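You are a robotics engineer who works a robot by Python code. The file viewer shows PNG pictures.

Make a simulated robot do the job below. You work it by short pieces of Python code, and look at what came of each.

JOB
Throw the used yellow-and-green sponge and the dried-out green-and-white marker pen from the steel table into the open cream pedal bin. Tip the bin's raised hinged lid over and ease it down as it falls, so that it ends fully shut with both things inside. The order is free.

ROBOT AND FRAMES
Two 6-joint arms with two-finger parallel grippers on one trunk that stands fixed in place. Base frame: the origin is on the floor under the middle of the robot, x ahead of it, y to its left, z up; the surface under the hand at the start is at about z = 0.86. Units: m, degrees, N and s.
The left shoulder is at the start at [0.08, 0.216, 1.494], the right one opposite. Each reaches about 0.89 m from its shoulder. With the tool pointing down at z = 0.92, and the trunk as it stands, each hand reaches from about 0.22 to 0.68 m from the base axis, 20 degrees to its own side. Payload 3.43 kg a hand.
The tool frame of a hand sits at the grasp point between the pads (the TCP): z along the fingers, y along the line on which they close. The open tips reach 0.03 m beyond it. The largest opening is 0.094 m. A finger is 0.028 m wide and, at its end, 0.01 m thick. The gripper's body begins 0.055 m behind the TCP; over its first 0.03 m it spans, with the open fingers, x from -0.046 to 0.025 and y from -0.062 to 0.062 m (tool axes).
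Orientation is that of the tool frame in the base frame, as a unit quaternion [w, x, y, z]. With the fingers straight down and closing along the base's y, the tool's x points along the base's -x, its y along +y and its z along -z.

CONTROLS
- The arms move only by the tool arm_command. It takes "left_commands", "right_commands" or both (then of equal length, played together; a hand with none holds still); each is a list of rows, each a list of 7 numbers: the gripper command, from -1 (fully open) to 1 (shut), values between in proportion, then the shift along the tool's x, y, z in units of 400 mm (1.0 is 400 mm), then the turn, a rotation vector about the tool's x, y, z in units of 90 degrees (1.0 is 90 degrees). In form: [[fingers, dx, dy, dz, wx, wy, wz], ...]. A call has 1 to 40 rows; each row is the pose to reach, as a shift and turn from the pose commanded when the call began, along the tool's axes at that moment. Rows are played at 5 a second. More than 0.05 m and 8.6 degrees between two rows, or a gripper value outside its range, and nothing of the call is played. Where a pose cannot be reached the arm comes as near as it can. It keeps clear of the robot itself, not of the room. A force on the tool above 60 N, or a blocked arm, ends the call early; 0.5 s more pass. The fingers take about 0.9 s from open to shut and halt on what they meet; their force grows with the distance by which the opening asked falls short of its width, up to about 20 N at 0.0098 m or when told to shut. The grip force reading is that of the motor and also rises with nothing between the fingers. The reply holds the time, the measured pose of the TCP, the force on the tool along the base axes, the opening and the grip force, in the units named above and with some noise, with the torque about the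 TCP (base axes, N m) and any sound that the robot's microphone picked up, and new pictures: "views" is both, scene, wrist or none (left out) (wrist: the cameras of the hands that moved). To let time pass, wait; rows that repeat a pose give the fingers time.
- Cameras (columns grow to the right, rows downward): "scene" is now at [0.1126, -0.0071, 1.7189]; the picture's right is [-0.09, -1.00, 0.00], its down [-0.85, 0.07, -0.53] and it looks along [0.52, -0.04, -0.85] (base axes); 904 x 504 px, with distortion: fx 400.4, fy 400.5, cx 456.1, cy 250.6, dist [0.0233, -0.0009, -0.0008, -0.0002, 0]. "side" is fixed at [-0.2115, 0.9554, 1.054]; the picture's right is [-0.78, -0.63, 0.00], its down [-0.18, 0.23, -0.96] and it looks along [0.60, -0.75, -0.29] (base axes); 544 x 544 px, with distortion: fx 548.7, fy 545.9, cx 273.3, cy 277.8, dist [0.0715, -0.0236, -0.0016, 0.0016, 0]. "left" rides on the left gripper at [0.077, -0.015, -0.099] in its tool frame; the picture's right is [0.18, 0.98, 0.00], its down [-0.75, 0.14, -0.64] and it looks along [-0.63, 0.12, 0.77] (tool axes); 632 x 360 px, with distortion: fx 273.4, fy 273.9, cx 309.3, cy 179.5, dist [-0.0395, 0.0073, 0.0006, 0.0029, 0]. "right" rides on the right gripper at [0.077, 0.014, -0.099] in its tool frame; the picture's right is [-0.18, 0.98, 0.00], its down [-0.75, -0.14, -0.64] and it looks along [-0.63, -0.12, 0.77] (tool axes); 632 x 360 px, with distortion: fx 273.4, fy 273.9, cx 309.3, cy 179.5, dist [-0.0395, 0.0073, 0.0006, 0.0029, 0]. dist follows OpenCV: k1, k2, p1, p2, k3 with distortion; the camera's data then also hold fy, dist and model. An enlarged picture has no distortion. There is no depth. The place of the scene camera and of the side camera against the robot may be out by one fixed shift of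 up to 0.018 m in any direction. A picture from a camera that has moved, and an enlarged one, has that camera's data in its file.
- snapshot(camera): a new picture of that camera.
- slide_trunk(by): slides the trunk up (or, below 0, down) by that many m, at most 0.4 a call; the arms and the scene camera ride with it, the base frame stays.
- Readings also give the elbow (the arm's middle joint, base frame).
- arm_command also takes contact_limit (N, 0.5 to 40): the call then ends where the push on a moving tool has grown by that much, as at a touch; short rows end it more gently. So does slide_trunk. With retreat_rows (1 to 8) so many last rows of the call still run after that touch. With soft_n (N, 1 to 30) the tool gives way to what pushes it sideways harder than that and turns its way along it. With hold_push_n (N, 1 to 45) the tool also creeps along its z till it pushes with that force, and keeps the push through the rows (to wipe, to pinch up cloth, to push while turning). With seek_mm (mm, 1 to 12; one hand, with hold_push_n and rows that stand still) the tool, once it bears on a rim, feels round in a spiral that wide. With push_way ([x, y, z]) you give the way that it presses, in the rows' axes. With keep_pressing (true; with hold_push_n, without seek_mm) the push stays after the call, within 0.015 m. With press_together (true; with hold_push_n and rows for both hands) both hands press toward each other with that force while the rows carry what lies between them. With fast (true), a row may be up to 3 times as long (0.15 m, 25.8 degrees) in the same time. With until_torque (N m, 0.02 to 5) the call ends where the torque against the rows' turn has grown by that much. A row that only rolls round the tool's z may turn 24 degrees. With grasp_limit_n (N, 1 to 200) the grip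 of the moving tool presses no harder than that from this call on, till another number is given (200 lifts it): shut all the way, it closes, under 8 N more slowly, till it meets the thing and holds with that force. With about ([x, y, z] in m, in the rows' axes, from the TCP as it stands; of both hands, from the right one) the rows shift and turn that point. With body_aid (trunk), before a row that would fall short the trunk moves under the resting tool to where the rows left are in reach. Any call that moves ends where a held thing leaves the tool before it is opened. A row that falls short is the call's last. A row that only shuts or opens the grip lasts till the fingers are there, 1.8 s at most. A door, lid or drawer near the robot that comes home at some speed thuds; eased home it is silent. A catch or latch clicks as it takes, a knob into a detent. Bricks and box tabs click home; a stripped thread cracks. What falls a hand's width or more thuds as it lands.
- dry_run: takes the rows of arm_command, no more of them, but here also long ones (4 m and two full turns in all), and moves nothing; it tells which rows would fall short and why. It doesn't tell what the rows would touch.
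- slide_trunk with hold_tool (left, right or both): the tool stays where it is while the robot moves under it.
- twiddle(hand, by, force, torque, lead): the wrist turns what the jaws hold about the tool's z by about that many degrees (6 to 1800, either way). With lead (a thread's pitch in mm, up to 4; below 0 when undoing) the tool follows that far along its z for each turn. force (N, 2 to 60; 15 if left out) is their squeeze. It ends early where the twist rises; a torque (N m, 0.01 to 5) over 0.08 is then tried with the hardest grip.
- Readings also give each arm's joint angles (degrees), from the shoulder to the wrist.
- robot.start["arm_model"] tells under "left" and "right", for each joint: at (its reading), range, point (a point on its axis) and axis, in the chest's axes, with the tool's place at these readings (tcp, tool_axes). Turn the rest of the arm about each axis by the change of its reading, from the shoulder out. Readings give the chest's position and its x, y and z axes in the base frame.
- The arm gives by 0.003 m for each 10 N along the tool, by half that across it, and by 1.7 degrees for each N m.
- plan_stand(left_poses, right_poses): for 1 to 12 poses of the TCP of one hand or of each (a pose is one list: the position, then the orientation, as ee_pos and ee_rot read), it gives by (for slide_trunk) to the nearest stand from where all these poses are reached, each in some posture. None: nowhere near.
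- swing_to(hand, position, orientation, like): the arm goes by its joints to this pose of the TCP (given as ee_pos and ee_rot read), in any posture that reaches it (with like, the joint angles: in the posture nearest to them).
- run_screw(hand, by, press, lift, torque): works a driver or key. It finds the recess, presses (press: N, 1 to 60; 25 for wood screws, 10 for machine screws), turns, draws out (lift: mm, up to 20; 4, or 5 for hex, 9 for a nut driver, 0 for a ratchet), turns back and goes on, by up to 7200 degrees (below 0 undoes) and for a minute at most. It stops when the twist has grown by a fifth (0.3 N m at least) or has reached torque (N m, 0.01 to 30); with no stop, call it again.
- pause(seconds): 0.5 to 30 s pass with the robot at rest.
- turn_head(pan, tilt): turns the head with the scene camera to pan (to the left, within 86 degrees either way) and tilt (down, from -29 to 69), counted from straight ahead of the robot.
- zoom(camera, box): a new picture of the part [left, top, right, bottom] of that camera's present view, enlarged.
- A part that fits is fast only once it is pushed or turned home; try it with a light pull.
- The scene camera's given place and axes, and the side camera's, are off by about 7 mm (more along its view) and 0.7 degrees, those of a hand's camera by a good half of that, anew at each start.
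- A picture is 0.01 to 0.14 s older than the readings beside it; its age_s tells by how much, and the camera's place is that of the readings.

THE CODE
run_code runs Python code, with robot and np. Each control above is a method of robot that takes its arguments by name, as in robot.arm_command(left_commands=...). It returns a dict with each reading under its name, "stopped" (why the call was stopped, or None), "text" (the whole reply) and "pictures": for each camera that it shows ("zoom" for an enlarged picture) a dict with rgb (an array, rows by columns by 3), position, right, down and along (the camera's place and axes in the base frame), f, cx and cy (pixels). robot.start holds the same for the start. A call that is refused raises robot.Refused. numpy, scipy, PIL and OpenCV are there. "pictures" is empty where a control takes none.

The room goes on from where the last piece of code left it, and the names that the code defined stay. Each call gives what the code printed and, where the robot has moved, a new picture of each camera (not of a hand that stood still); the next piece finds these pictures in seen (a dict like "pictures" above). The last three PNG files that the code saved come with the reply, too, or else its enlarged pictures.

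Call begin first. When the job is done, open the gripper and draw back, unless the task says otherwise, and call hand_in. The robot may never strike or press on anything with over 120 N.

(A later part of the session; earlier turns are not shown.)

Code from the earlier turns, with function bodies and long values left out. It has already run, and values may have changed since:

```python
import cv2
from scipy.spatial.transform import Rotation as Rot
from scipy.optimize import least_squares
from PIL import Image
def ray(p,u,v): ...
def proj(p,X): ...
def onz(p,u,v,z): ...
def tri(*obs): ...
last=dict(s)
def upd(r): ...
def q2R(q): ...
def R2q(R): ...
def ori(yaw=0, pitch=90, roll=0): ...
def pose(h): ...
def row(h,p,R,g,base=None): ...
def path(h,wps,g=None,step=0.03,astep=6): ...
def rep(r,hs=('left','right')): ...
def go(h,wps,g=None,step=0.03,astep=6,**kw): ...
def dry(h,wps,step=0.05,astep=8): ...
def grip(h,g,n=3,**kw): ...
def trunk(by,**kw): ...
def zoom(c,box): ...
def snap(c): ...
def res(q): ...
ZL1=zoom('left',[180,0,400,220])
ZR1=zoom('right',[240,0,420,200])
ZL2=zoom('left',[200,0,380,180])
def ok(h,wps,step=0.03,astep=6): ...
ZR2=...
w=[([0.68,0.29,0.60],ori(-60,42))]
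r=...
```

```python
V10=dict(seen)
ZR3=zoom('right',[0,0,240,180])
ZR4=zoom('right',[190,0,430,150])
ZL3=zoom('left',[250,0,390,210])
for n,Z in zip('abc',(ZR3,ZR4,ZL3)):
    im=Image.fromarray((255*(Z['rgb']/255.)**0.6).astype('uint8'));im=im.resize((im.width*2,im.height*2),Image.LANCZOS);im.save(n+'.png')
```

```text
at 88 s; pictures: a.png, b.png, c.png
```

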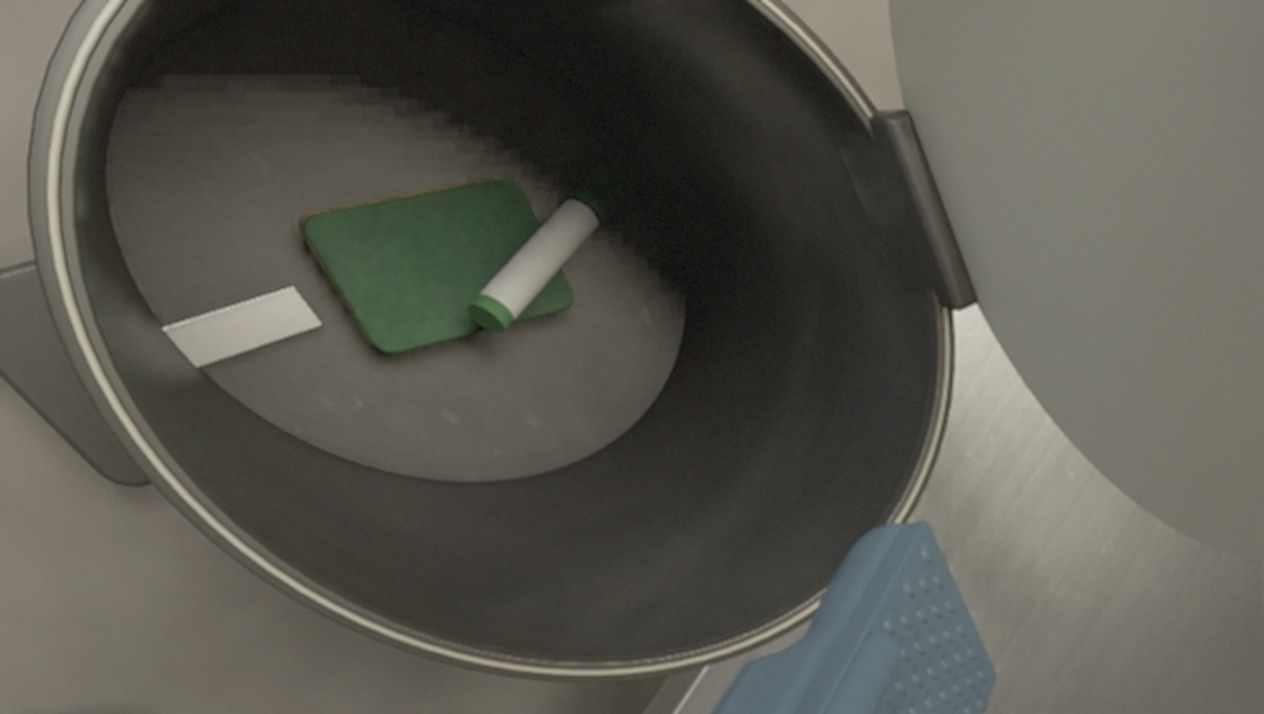

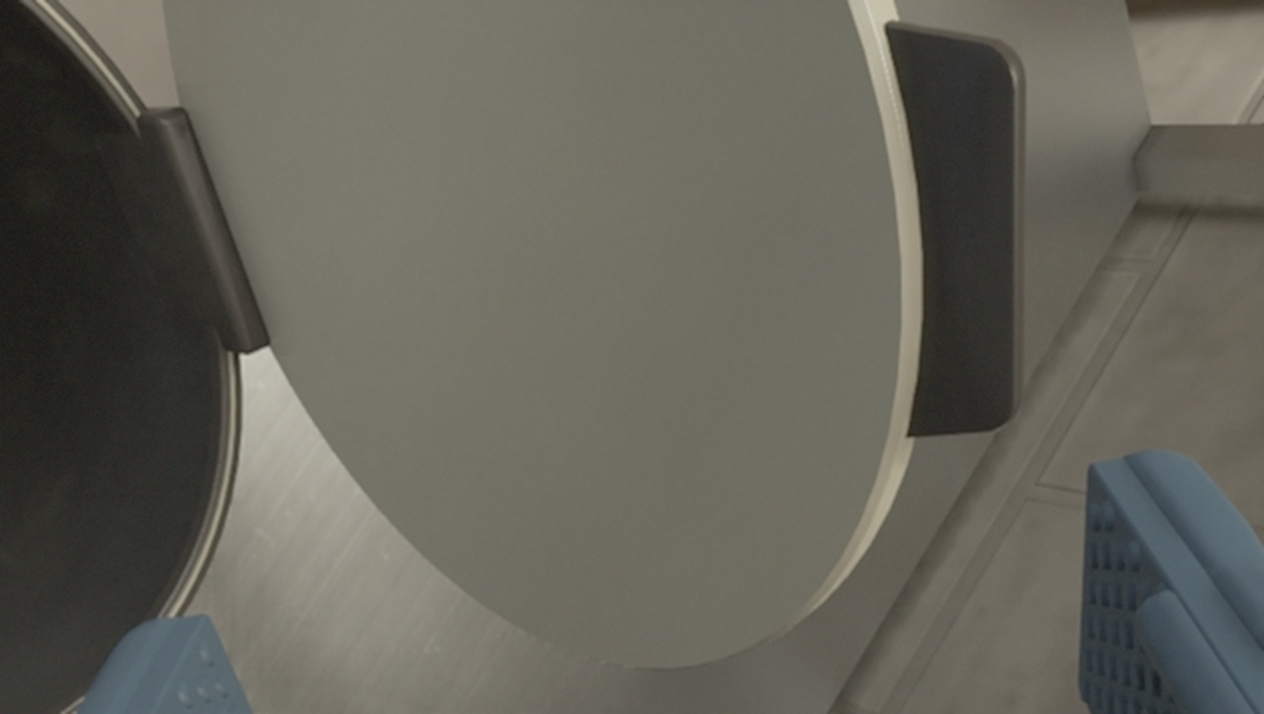

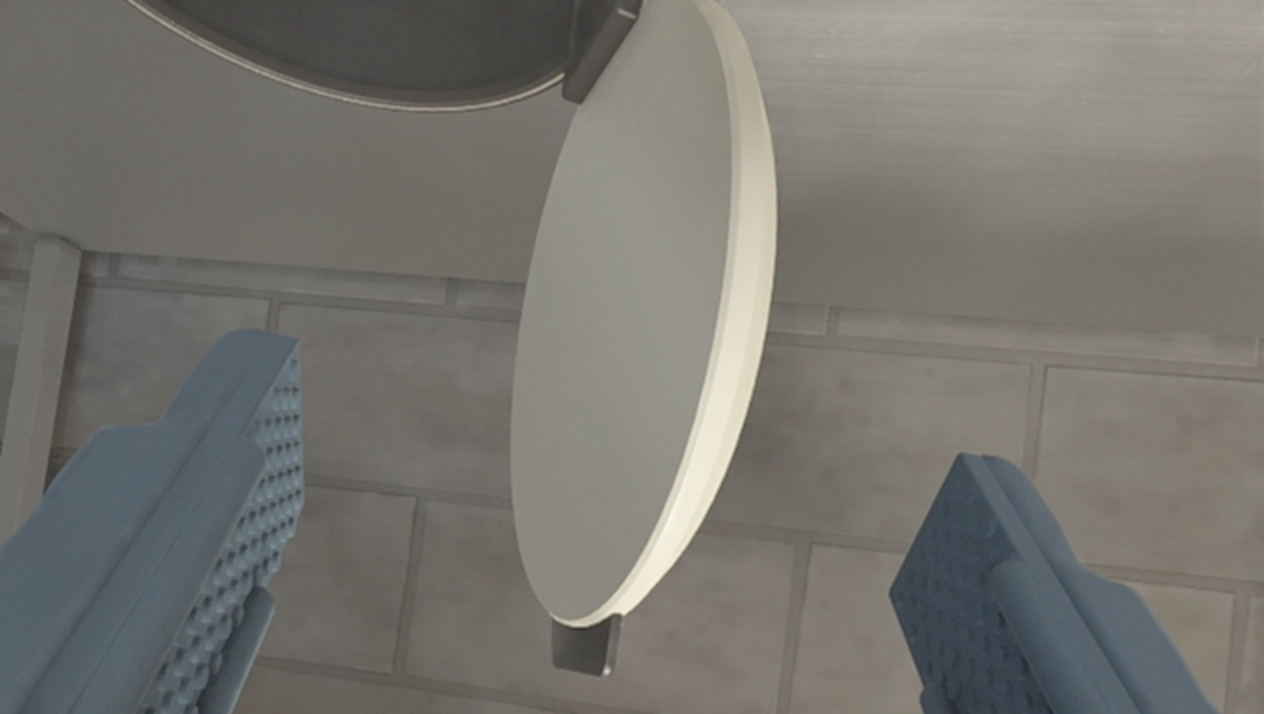

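```python
h2=lambda L:[((u-0.5)/2,(v-0.5)/2) for u,v in L]
def adj(P,e):
    Rm=np.stack([P['right'],P['down'],P['along']],1)
    Q={k:v for k,v in P.items()}
    Q['position']=P['position']+Rm@e[:3]
    R2=Rm@Rot.from_rotvec(e[3:]).as_matrix()
    Q['right'],Q['down'],Q['along']=R2.T
    return Q
ring=[('r',ZR3,h2([(95,10),(62,100),(52,200),(70,310),(115,410),(190,510),(290,585),(420,645),(580,670),(700,655),(800,615),(915,490),(945,380),(850,85),(780,10)])),
('r',ZR2,[(122,5),(103,90),(108,150),(135,210),(250,298),(410,283),(505,185),(529,100),(513,10)]),
('r',ZR1,[(205,75),(212,25),(222,120),(250,148),(365,138),(393,100),(404,50),(396,10)]),
('l',ZL3,h2([(135,3),(250,68),(350,100),(430,108),(500,98),(550,78)])),
('l',ZL1,[(168,60),(180,25),(180,103),(220,142),(275,162),(310,161),(362,100),(345,50),(300,15)]),
('l',ZL2,[(160,20),(175,70),(215,113),(290,139),(320,134),(378,60),(368,10)])]
lid=[('r',ZR4,h2([(850,0),(880,90),(897,180),(902,270),(895,380),(878,470),(845,555),(800,620),(740,655),(660,667),(560,645),(470,595),(380,510),(300,390),(175,80),(164,0)])),
('l',ZL3,h2([(580,105),(545,210),(520,330),(512,430),(518,520),(535,585),(570,622),(610,595),(650,530),(690,430),(718,310),(731,190),(728,90),(712,25)])),
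('r',ZR1,[(218,238),(230,205),(260,183),(350,172),(390,189),(415,232),(320,305),(260,294),(380,287)]),
('l',ZL1,[(291,265),(300,220),(375,135),(409,175),(400,235),(320,318)]),
('l',ZL2,[(296,255),(308,190),(400,96),(433,135),(415,210),(325,303)])]
tabs=[('r',ZR4,h2([(1012,52),(1012,430)])),('l',ZL3,h2([(603,676),(552,668)])),('r',ZR1,[(355,319),(292,324)]),('l',ZL1,[(358,326),(324,338)]),('l',ZL2,[(374,304),(334,324)])]
hb=[('r',ZR3,h2([(908,112),(975,303)])),('r',ZR2,[(375,320),(283,325)]),('r',ZR1,[(333,168),(284,172)]),('l',ZL1,[(360,139),(328,165)]),('l',ZL2,[(375,106),(339,140)])]
names='cx cy psi zr rr th lf lz rl tr tn tw hf hz hw'.split()
def frames(q):
    f=np.array([np.cos(q[2]),np.sin(q[2]),0]);a=np.array([-f[1],f[0],0]);z=np.array([0,0,1.]);c=np.array([q[0],q[1],0])
    rd=-np.cos(q[5])*f+np.sin(q[5])*z; nn=np.sin(q[5])*f+np.cos(q[5])*z
    return f,a,z,c,rd,nn
T=np.linspace(0,2*np.pi,1500)
def cdist(Q,pts,circ):
    X=circ-Q['position'];d=X@Q['along'];m=d>0.03
    uv=np.stack([Q['cx']+Q['f']*(X@Q['right'])/d,Q['cy']+Q['f']*(X@Q['down'])/d],1)
    out=[]
    for p in pts:
        dd=np.hypot(*(uv-p).T);dd[~m]=1e9;i=min(np.argmin(dd),len(T)-2);t=uv[i+1]-uv[i];t/=np.linalg.norm(t)
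        out.append(t[0]*(p[1]-uv[i,1])-t[1]*(p[0]-uv[i,0]))
    return out
def res(q):
    f,a,z,c,rd,nn=frames(q);E={'r':q[15:21],'l':q[21:27]};r=[]
    C1=c+q[3]*z+q[4]*(np.outer(np.cos(T),f)+np.outer(np.sin(T),a))
    L=c+q[6]*f+q[7]*z
    C2=L+q[8]*(np.outer(np.cos(T),rd)+np.outer(np.sin(T),a))
    for h,P,pts in ring: r+=cdist(adj(P,E[h]),pts,C1)
    for h,P,pts in lid: r+=cdist(adj(P,E[h]),pts,C2)
    for h,P,pts in tabs: r+=list((proj(adj(P,E[h]),[L+q[9]*rd+q[10]*nn+sg*q[11]*a for sg in(1,-1)])-pts).ravel())
    for h,P,pts in hb: r+=list(0.5*(proj(adj(P,E[h]),[c+q[12]*f+q[13]*z+sg*q[14]*a for sg in(1,-1)])-pts).ravel())
    for h in 'rl': r+=list(E[h][:3]/0.0025)+list(E[h][3:]/np.radians(0.25))
    return np.array(r)
q0=np.array([0.692,0.032,0.26,0.345,0.12,np.radians(95),0.13,0.47,0.12,0.145,0.005,0.035,0.127,0.353,0.035]+[0]*12)
F=least_squares(res,q0,x_scale=0.01,loss='soft_l1',f_scale=1.5)
q=F.x
print({n:round(float(v),4) for n,v in zip(names,q)},'psi',np.degrees(q[2]),'th',np.degrees(q[5]))
print(q[15:21],q[21:27],'rms',np.sqrt(np.mean(F.fun**2)))
print('sd',np.sqrt(np.diag(np.linalg.inv(F.jac.T@F.jac)))[:15])
```

```text
{'cx': 0.6934, 'cy': 0.0255, 'psi': 0.2796, 'zr': 0.3488, 'rr': 0.1187, 'th': 1.6331, 'lf': 0.1317, 'lz': 0.4752, 'rl': 0.1225, 'tr': 0.1429, 'tn': 0.005, 'tw': 0.0332, 'hf': 0.1219, 'hz': 0.3614, 'hw': 0.0338} psi 16.017382613842774 th 93.57147879575476
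[-0.0016 -0.0009  0.0053 -0.0028 -0.0026 -0.0061] [-0.0024 -0.0026  0.0106 -0.0062 -0.007  -0.0039] rms 1.1834149369214801
sd [0.0008 0.0005 0.003  0.0017 0.0005 0.0035 0.0007 0.0015 0.0005 0.0007
 0.0007 0.0003 0.0014 0.0024 0.0007]
at 88 s; pictures: none, as the robot has not moved
```

```python
fv,av,zv,cv,_,_=frames(q); PSI=np.degrees(q[2]); ER=q[15:21].copy(); EL=q[21:27].copy()
H=cv+0.1246*fv+0.351*zv; RT=0.2675; TH0=93.6
def lidpt(th,rho,nu,a=0):
    t=np.radians(th);return H+rho*(-np.cos(t)*fv+np.sin(t)*zv)+nu*(np.sin(t)*fv+np.cos(t)*zv)+a*av
def tm(ph):
    p=np.radians(ph);return np.cos(p)*fv-np.sin(p)*zv, np.sin(p)*fv+np.cos(p)*zv
def g_of(w): return float(np.clip(1-2*w/0.094,-1,1))
def tcp_upper(th,ph,s_,w,c):
    t,m=tm(ph);return lidpt(th,RT,0.010)+(s_-0.03)*t-(w/2-c)*m
def Rl(ph): return ori(PSI,ph,90)
def overlay(P,e,th,name,k=2,gam=0.6):
    Q=adj(P,e);im=(255*(P['rgb']/255.)**gam).astype('uint8');im=cv2.resize(im,None,fx=k,fy=k,interpolation=cv2.INTER_CUBIC)
    tt=np.linspace(0,2*np.pi,60)
    pts=[lidpt(th,0.1246+0.1225*np.cos(x),-0.0007,0.1225*np.sin(x)) for x in tt]
    pts+=[cv+q[3]*zv+q[4]*(np.cos(x)*fv+np.sin(x)*av) for x in tt]
    tb=[lidpt(th,RT,n,a) for n in(0.0043,0.010) for a in(-0.033,0.033)]
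    for L,col in((pts,(255,0,0)),(tb,(0,255,255))):
        L=np.array(L);L=L[(L-Q['position'])@Q['along']>0.04]
        if len(L):
            for u,v in proj(Q,L):
                if abs(u)<3000 and abs(v)<3000: cv2.circle(im,(int(u*k+k/2),int(v*k+k/2)),2,col,-1)
    Image.fromarray(im).save(name)
# check whole way
allw=[(tcp_upper(TH0,48,0.02,0.055,0.005),Rl(48))]+[(tcp_upper(th,min(48,max(th,20)),0.015,0.02,0.003),Rl(min(48,max(th,20)))) for th in range(90,-1,-10)]
ok('right',allw,0.05,8)
w=[(tcp_upper(TH0,48,-0.025,0.055,0.006),Rl(48))]
if ok('right',w):
    r=go('right',w,g=g_of(0.055),step=0.015,views='both')
    ZR5=zoom('right',[200,30,440,230]);overlay(ZR5,ER,TH0,'a.png')
    ZL4=zoom('left',[200,110,400,260]);overlay(ZL4,EL,TH0,'b.png')
```

```text
every row is in reach
every row is in reach
t 89.9 stopped None chest z 0.8993
  right pos [0.7866, 0.051, 0.6452] z-axis [ 0.6455  0.1852 -0.741 ] F [0.1, -0.5, -0.9] M [-0.01, -0.01, 0.0] w 0.055 gf 0.0 J [-21.8, 52.7, 0.0, 59.8, -4.1, -70.6, 95.5] elb [0.3689, -0.1, 0.7083]
  >> ["right joints allow a turn about the tool's z of: [70.0, -260.0]"]
at 90 s; pictures: scene, right, side, a.png, b.png
```

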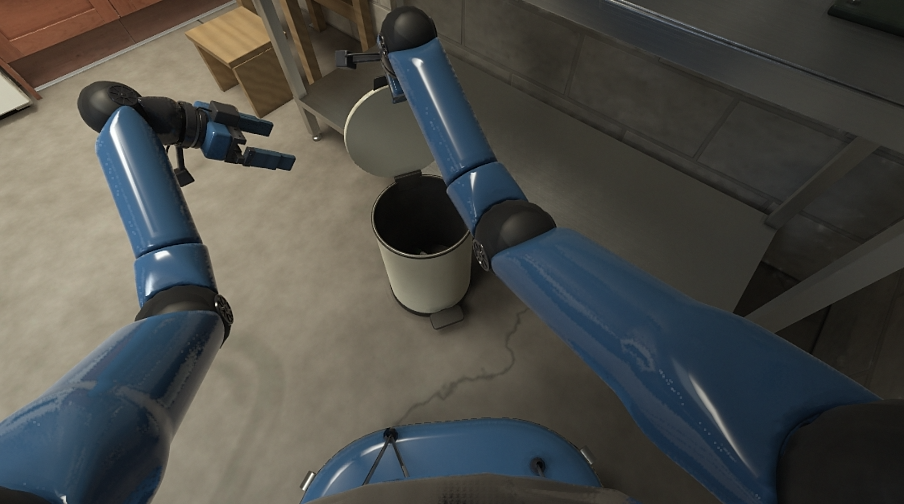

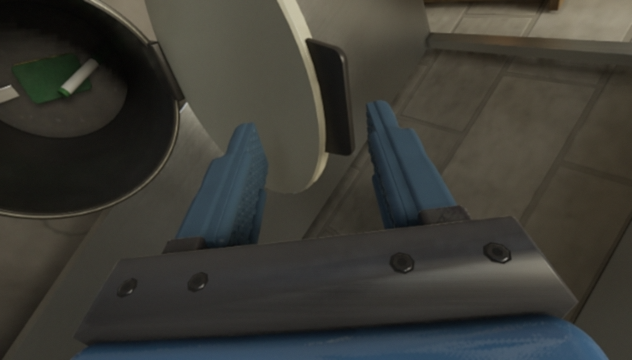

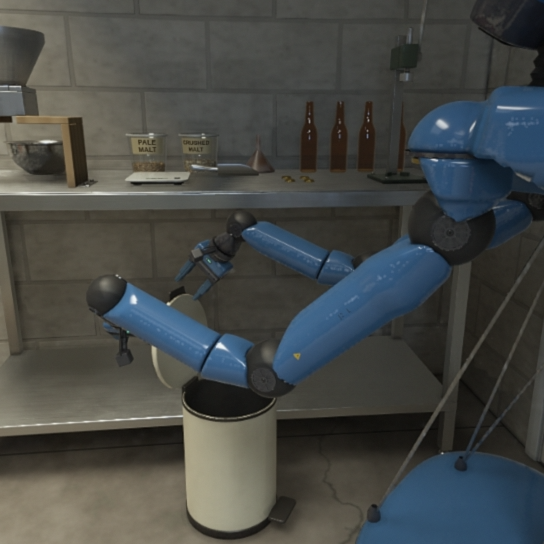

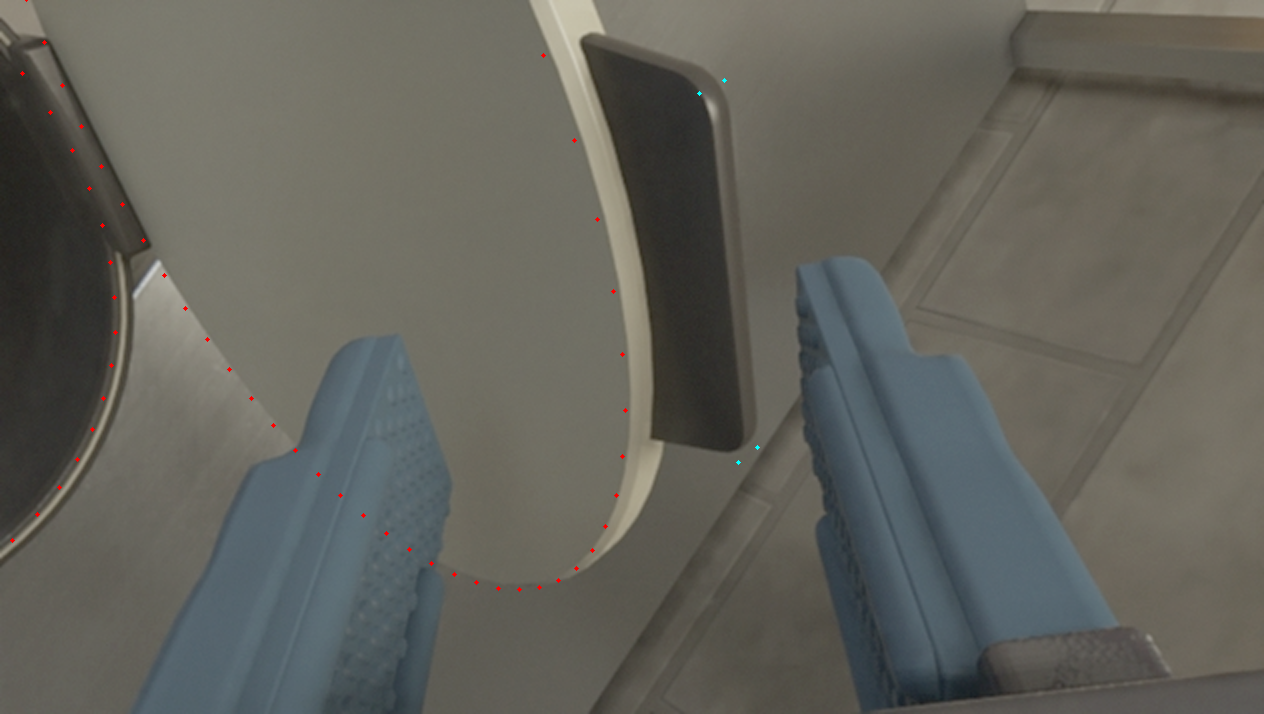

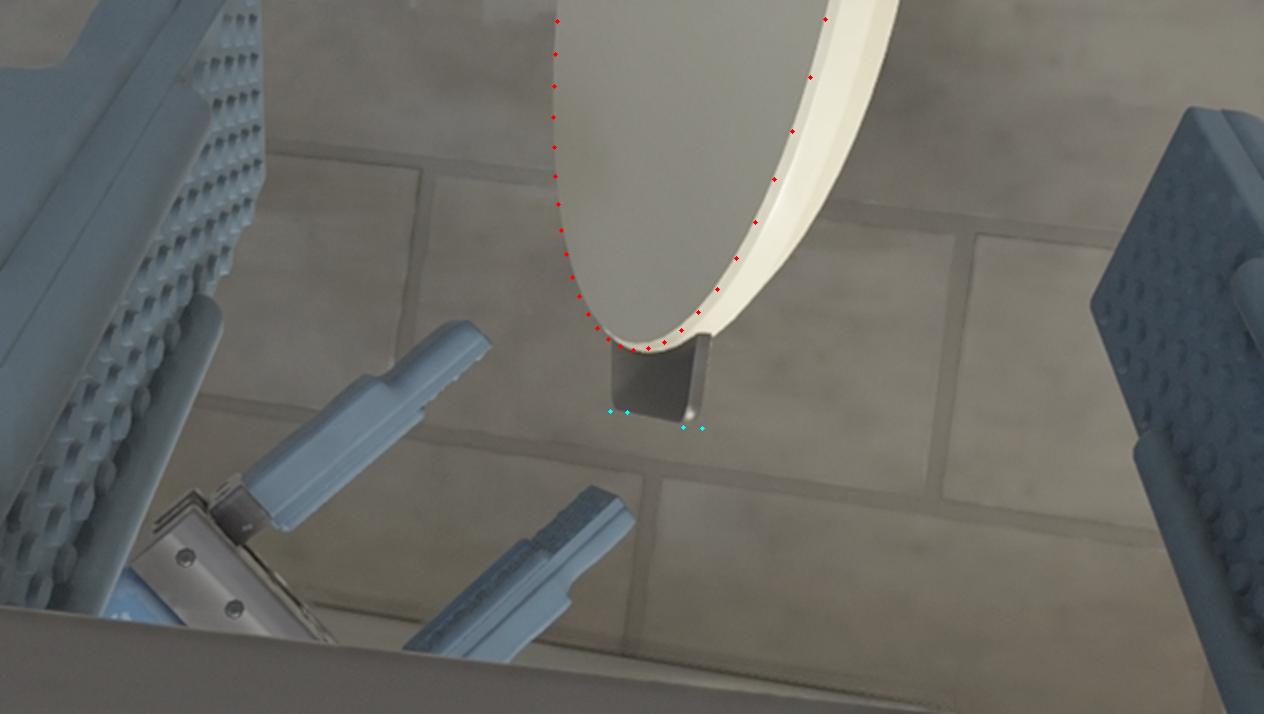

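```python
r=go('right',[(tcp_upper(TH0,48,0.02,0.055,0.006),Rl(48))],step=0.005,contact_limit=3)
def looks(th):
    global ZRx,ZLx
    ZRx=zoom('right',[200,30,440,230]);overlay(ZRx,ER,th,'a.png')
    ZLx=zoom('left',[200,110,400,260]);overlay(ZLx,EL,th,'b.png')
looks(TH0)
```

```text
t 92.5 stopped None chest z 0.8993
  right pos [0.8181, 0.0632, 0.6089] z-axis [ 0.6364  0.1844 -0.749 ] F [-0.6, -0.5, -0.6] M [-0.03, 0.02, -0.02] w 0.055 gf 0.0 J [-21.7, 60.4, 0.0, 38.2, -4.3, -57.2, 96.4] elb [0.3905, -0.0936, 0.752]
  >> ["right joints allow a turn about the tool's z of: [70.0, -270.0]"]
at 93 s; pictures: scene, right, side, a.png, b.png
```

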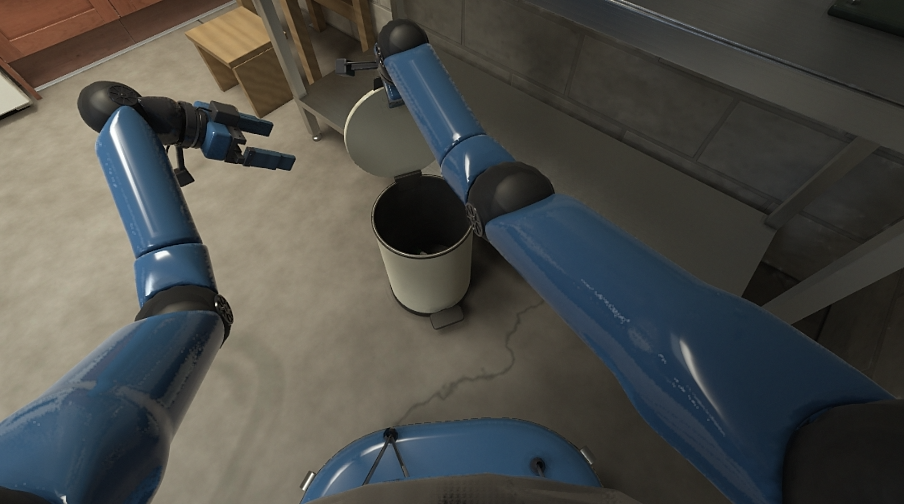

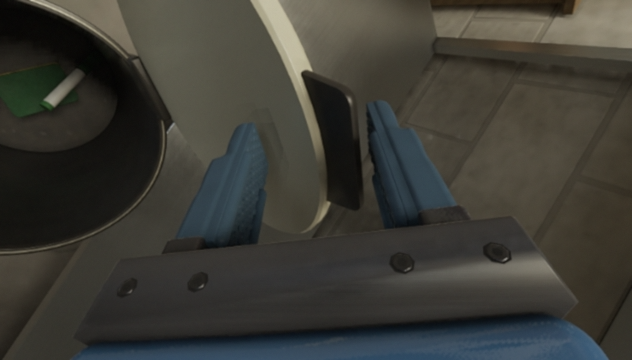

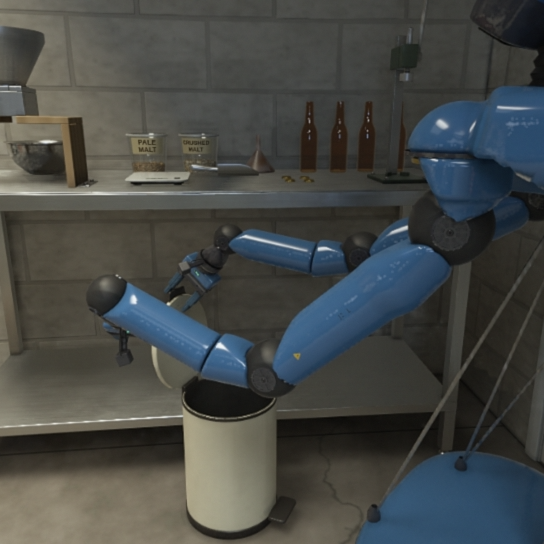

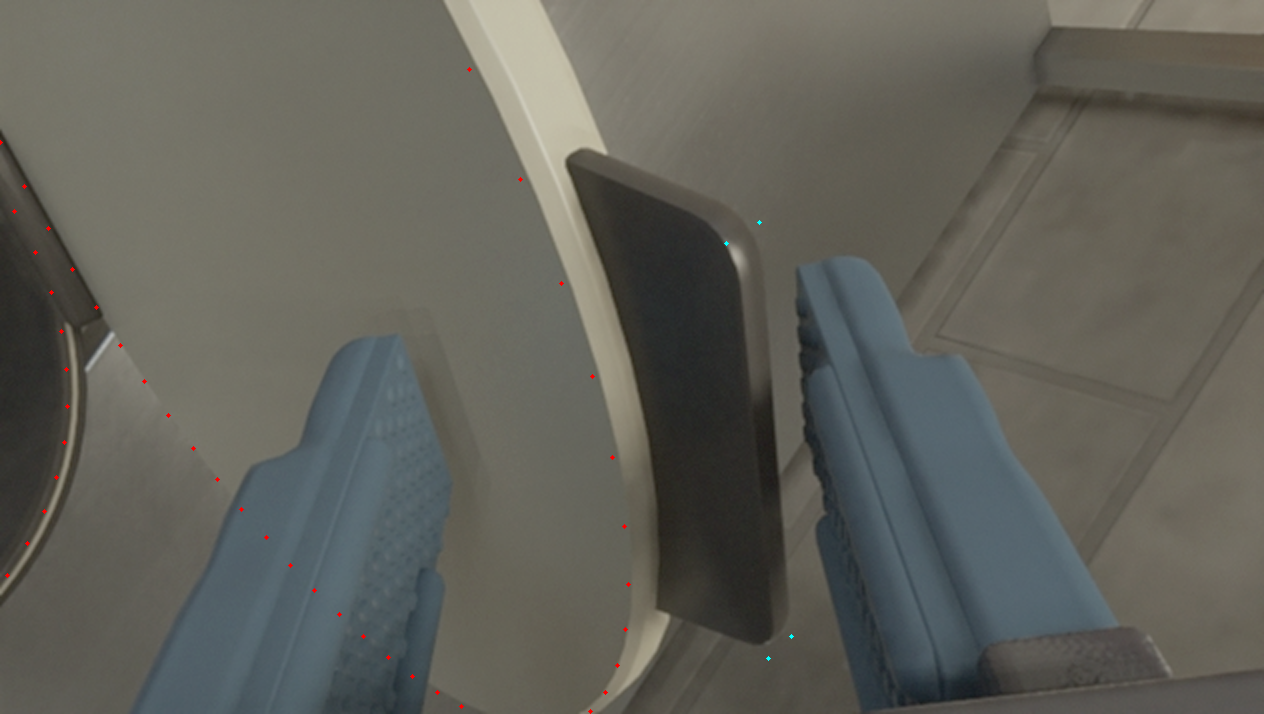

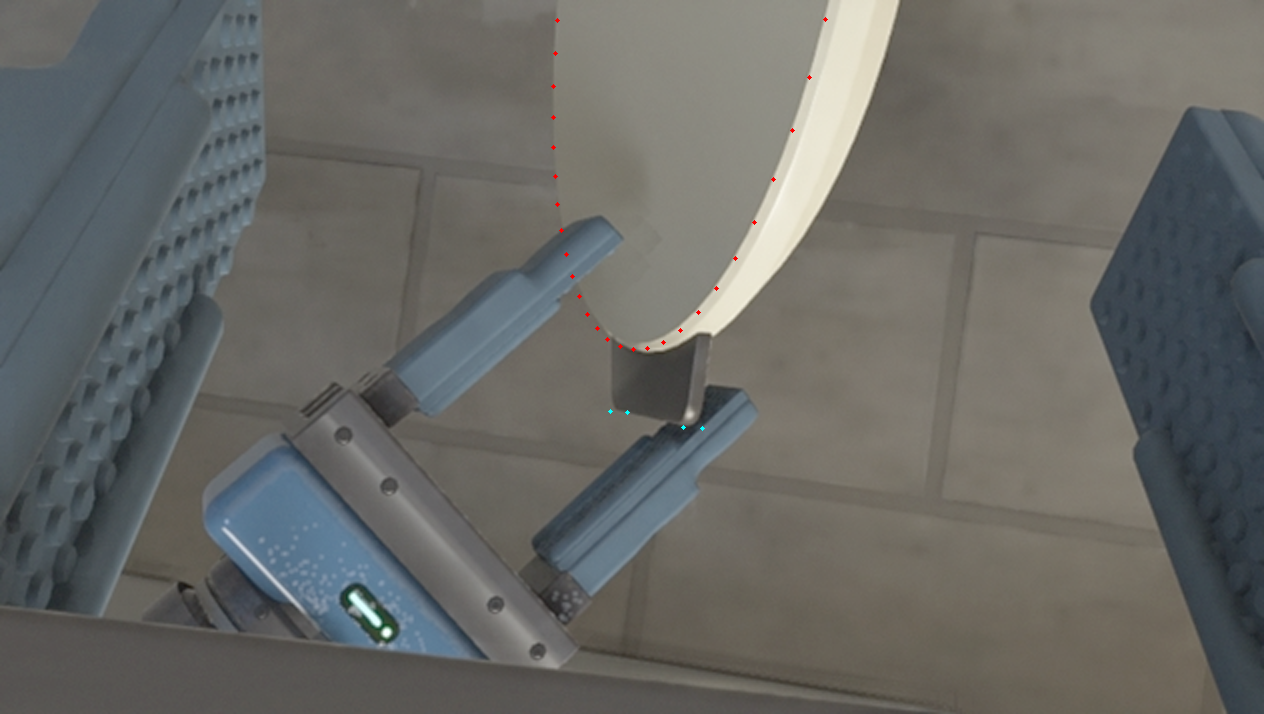

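```python
W=0.045
r=grip('right',g_of(W),n=3)
w=[(tcp_upper(th,48,0.021,W,0.0),Rl(48)) for th in np.arange(93,81.9,-0.5)]
r=go('right',w,step=0.02,contact_limit=6)
looks(81)
```

```text
t 93.5 stopped None chest z 0.8993
  right pos [0.818, 0.0629, 0.6086] z-axis [ 0.6364  0.1844 -0.749 ] F [0.2, -0.9, 0.6] M [0.01, -0.03, 0.02] w 0.0455 gf 0.2 J [-21.6, 60.3, 0.0, 38.3, -4.3, -57.2, 96.4] elb [0.3905, -0.0936, 0.752]
  >> ["right joints allow a turn about the tool's z of: [70.0, -270.0]"]
t 98.5 stopped None chest z 0.8993
  right pos [0.7654, 0.0458, 0.6096] z-axis [ 0.6468  0.1857 -0.7397] F [-0.2, 0.5, -0.2] M [0.02, 0.01, 0.0] w 0.0454 gf 0.0 J [-22.1, 46.3, 0.0, 66.0, -4.3, -70.3, 96.4] elb [0.3472, -0.1065, 0.6743]
  >> ["right joints allow a turn about the tool's z of: [70.0, -260.0]"]
at 99 s; pictures: scene, right, side, a.png, b.png
```

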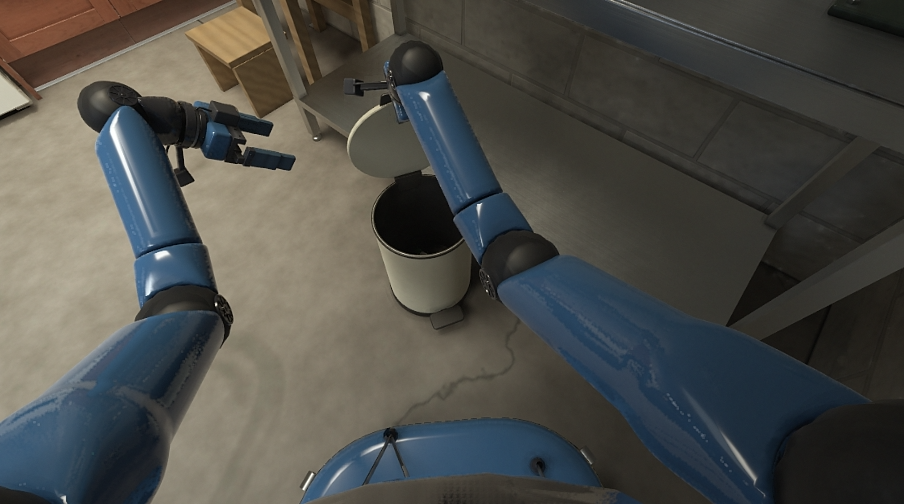

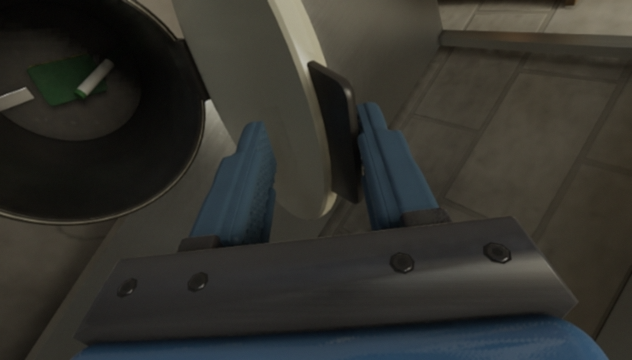

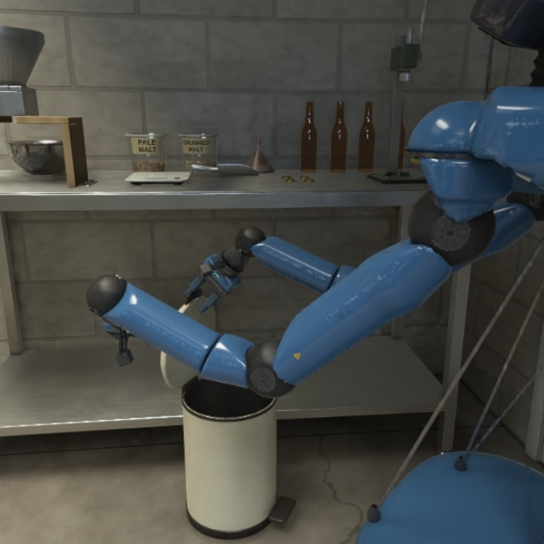

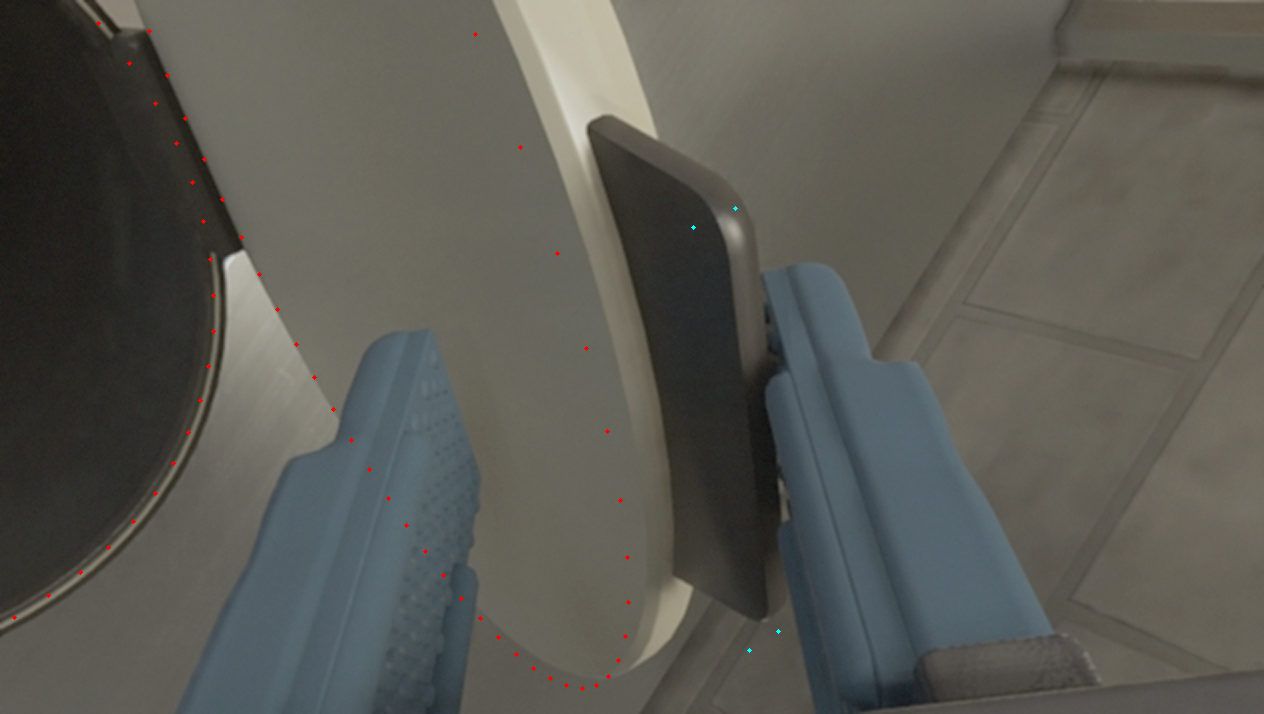

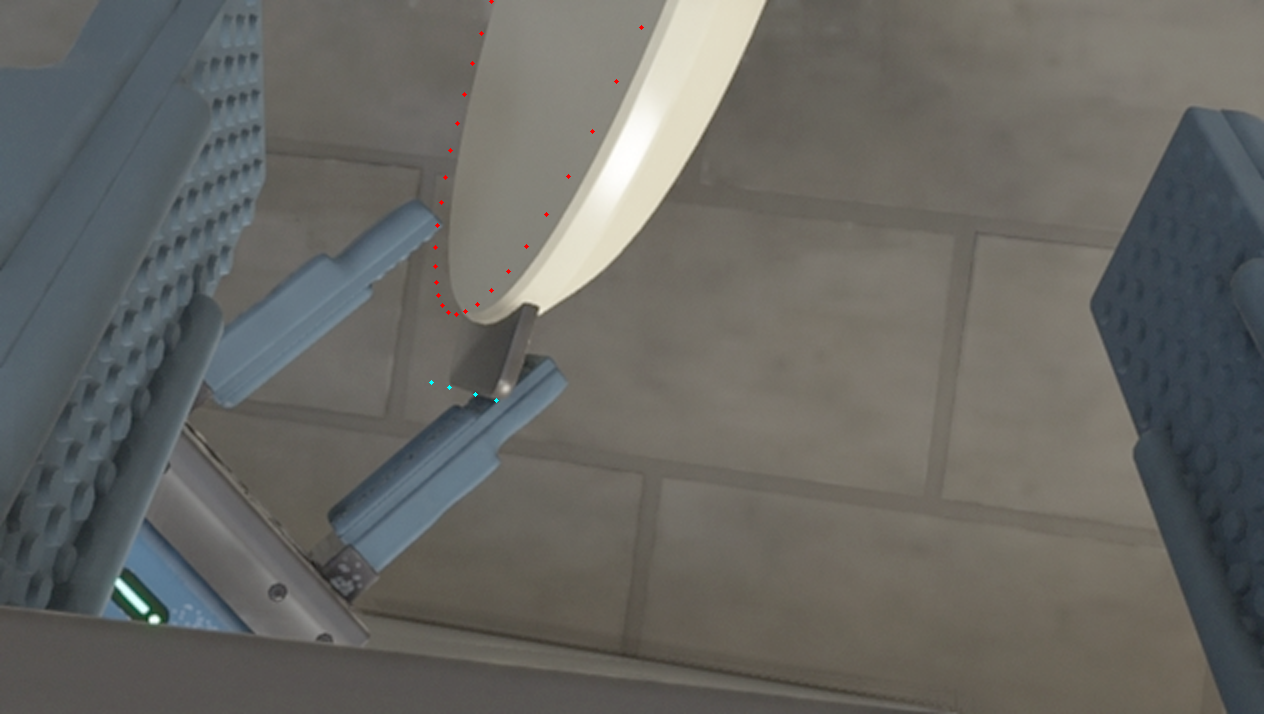

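```python
W=0.034
r=go('right',[(tcp_upper(82,48,0.021,W,0.0),Rl(48))]*4,g=g_of(W))
w=[(tcp_upper(th,48,0.021,W,0.0),Rl(48)) for th in np.arange(81.3,67.9,-0.7)]
r=go('right',w,step=0.02,contact_limit=6)
looks(67)
```

```text
t 99.4 stopped None chest z 0.8993
  right pos [0.7684, 0.0471, 0.6113] z-axis [ 0.6416  0.1859 -0.7442] F [0.8, 0.4, 0.0] M [-0.02, 0.03, -0.02] w 0.0345 gf 0.2 J [-22.0, 47.4, 0.0, 64.5, -4.2, -70.1, 95.7] elb [0.3523, -0.1054, 0.682]
  >> ["right joints allow a turn about the tool's z of: [70.0, -260.0]"]
t 103.8 stopped None chest z 0.8993
  right pos [0.7068, 0.0314, 0.5991] z-axis [ 0.6452  0.1807 -0.7424] F [0.4, -0.9, -0.7] M [-0.01, 0.01, 0.0] w 0.0345 gf 0.4 J [-23.0, 35.9, 0.0, 83.7, -5.1, -77.9, 96.4] elb [0.3045, -0.1189, 0.6258]
  >> ["right joints allow a turn about the tool's z of: [70.0, -260.0]"]
at 104 s; pictures: scene, right, side, a.png, b.png
```

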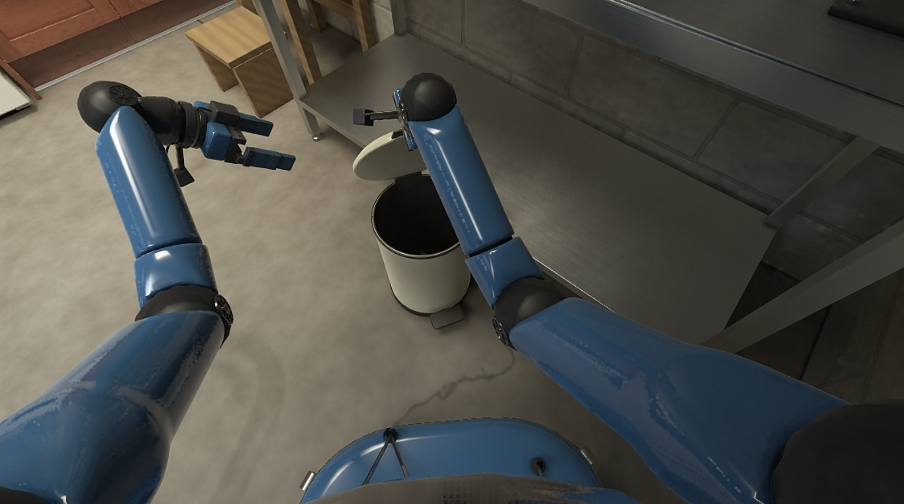

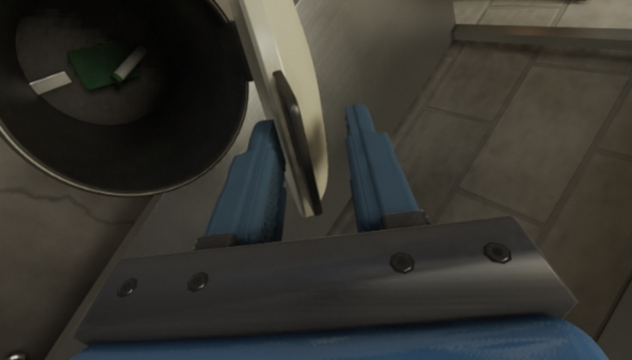

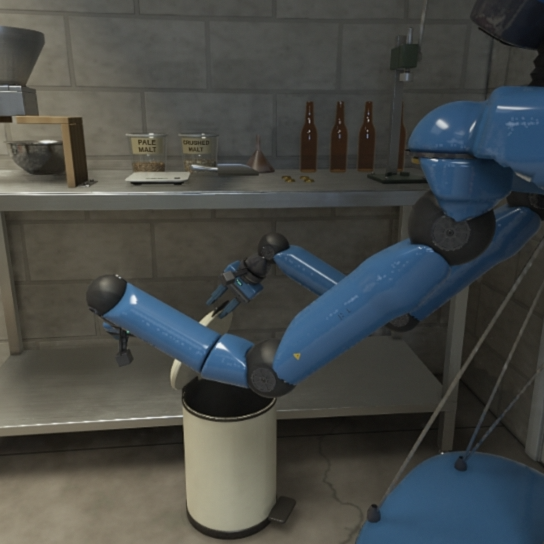

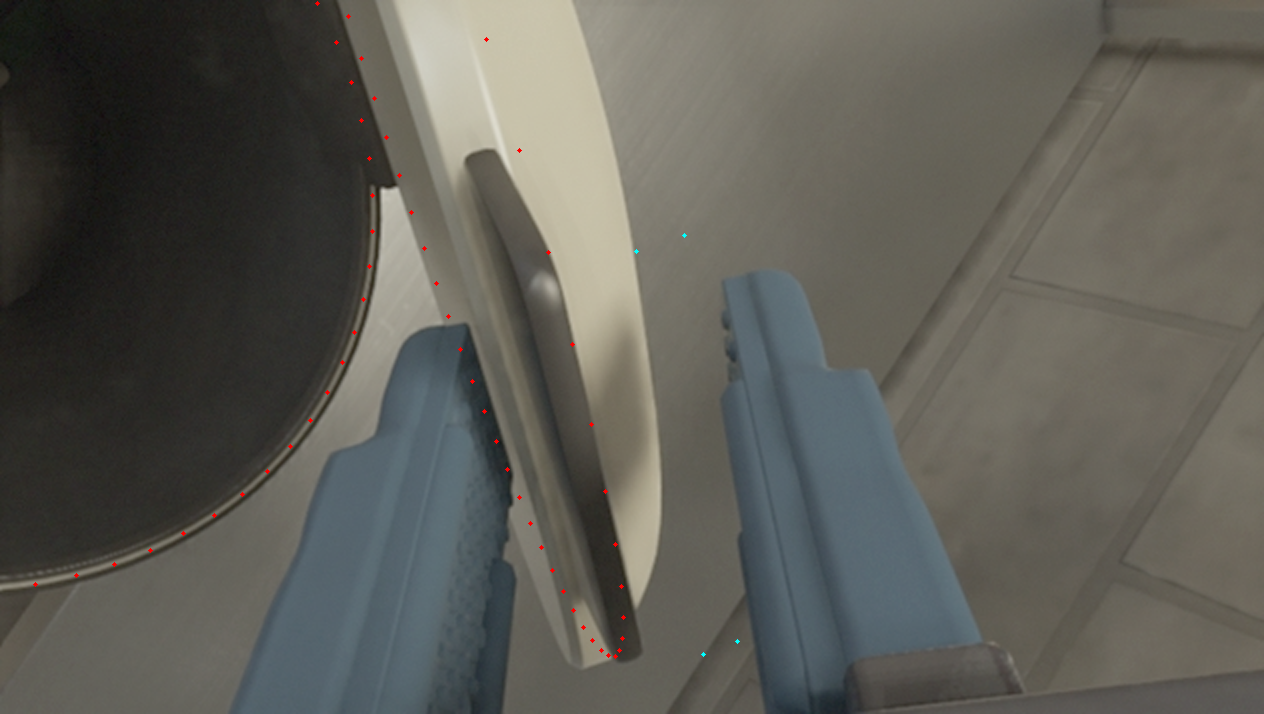

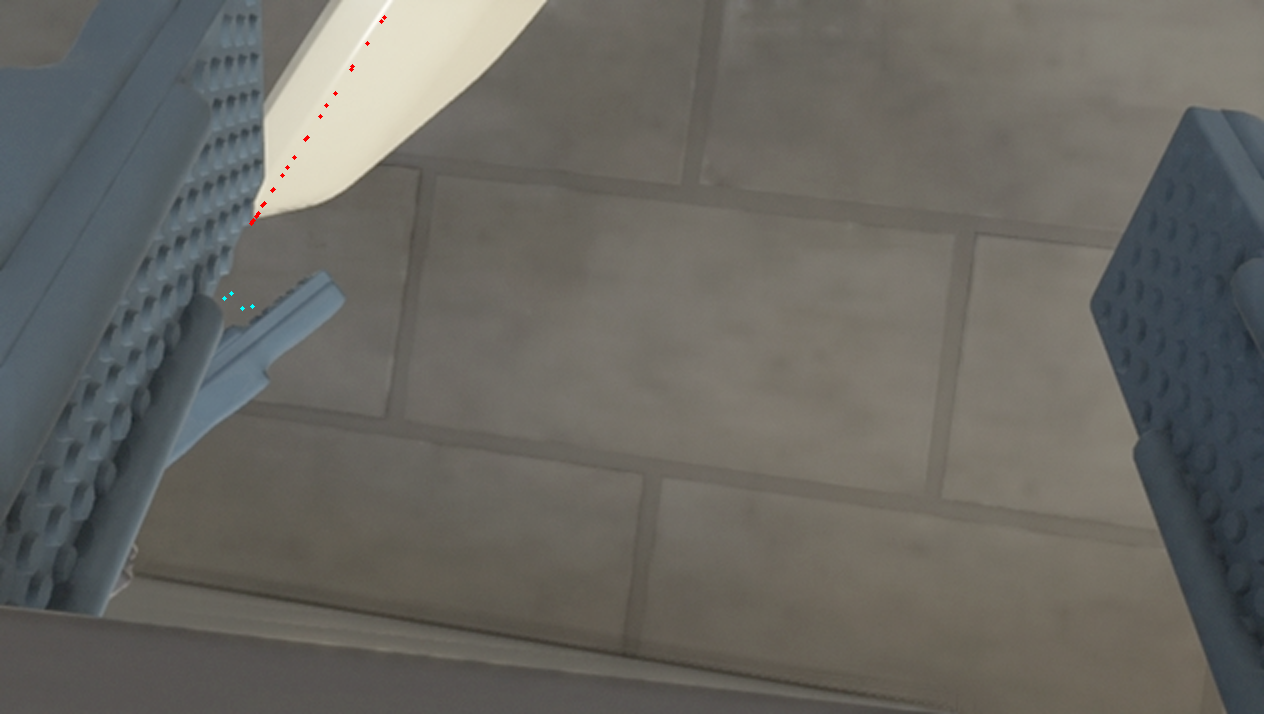

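```python
def lowtip():
    p,R=pose('right');w=last['right_gripper_width']
    X=p+R.apply([0,-w/2,0.03]);d=X-H
    return X,np.hypot(d@fv,d@zv),np.degrees(np.arctan2(d@zv,-d@fv)),d@av
print(lowtip(),pose('right')[1].apply([0,1,0]))
def tcp_lower(th,rho,ph,w,nu=0.0):
    t,m=tm(ph);return lidpt(th,rho,nu)-0.03*t+w/2*m
wl=[([0.50,0.23,0.45],ori(-72,44))]
if ok('left',wl): r=go('left',wl)
_,rho0,th0,_=lowtip()
ths=np.linspace(th0,35,31)[1:]
w=[(tcp_lower(th,np.interp(th,[35,th0],[0.238,rho0]),np.interp(th,[35,th0],[33,48]),0.0345),Rl(np.interp(th,[35,th0],[33,48]))) for th in ths]
if ok('right',w):
    r=go('right',w,step=0.02,contact_limit=8)
    print(lowtip());looks(lowtip()[2])
```

```text
(array([0.7138, 0.0334, 0.5653]), np.float64(0.2376412397949404), np.float64(64.37715712115579), np.float64(0.0019066813132935208)) [0.7147 0.2006 0.67  ]
every row is in reach
t 106.0 stopped None chest z 0.8993
  left pos [0.5013, 0.2287, 0.4504] z-axis [ 0.2246 -0.6835 -0.6946] F [0.1, 0.0, 1.1] M [0.0, -0.01, -0.02] w 0.0943 gf 0.0 J [22.4, 8.4, 0.0, 96.7, 47.6, -103.5, -81.6] elb [0.1621, 0.2493, 0.546]
  >> ["left joints allow a turn about the tool's z of: [90.0, -250.0]"]
every row is in reach
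t 112.4 stopped None chest z 0.8993
  right pos [0.6117, 0.0007, 0.5195] z-axis [ 0.8084  0.2317 -0.5411] F [-1.1, -0.6, -1.0] M [-0.05, 0.03, 0.0] w 0.0346 gf 0.6 J [-24.8, 9.1, 0.0, 102.6, -9.1, -55.0, 99.9] elb [0.1667, -0.1756, 0.5483]
  >> ["right joints allow a turn about the tool's z of: [70.0, -270.0]"]
(array([0.627 , 0.005 , 0.4887]), np.float64(0.23797135469998112), np.float64(35.36048842440263), np.float64(-0.0013765892688187148))
at 112 s; pictures: scene, right, left, side, a.png, b.png
```

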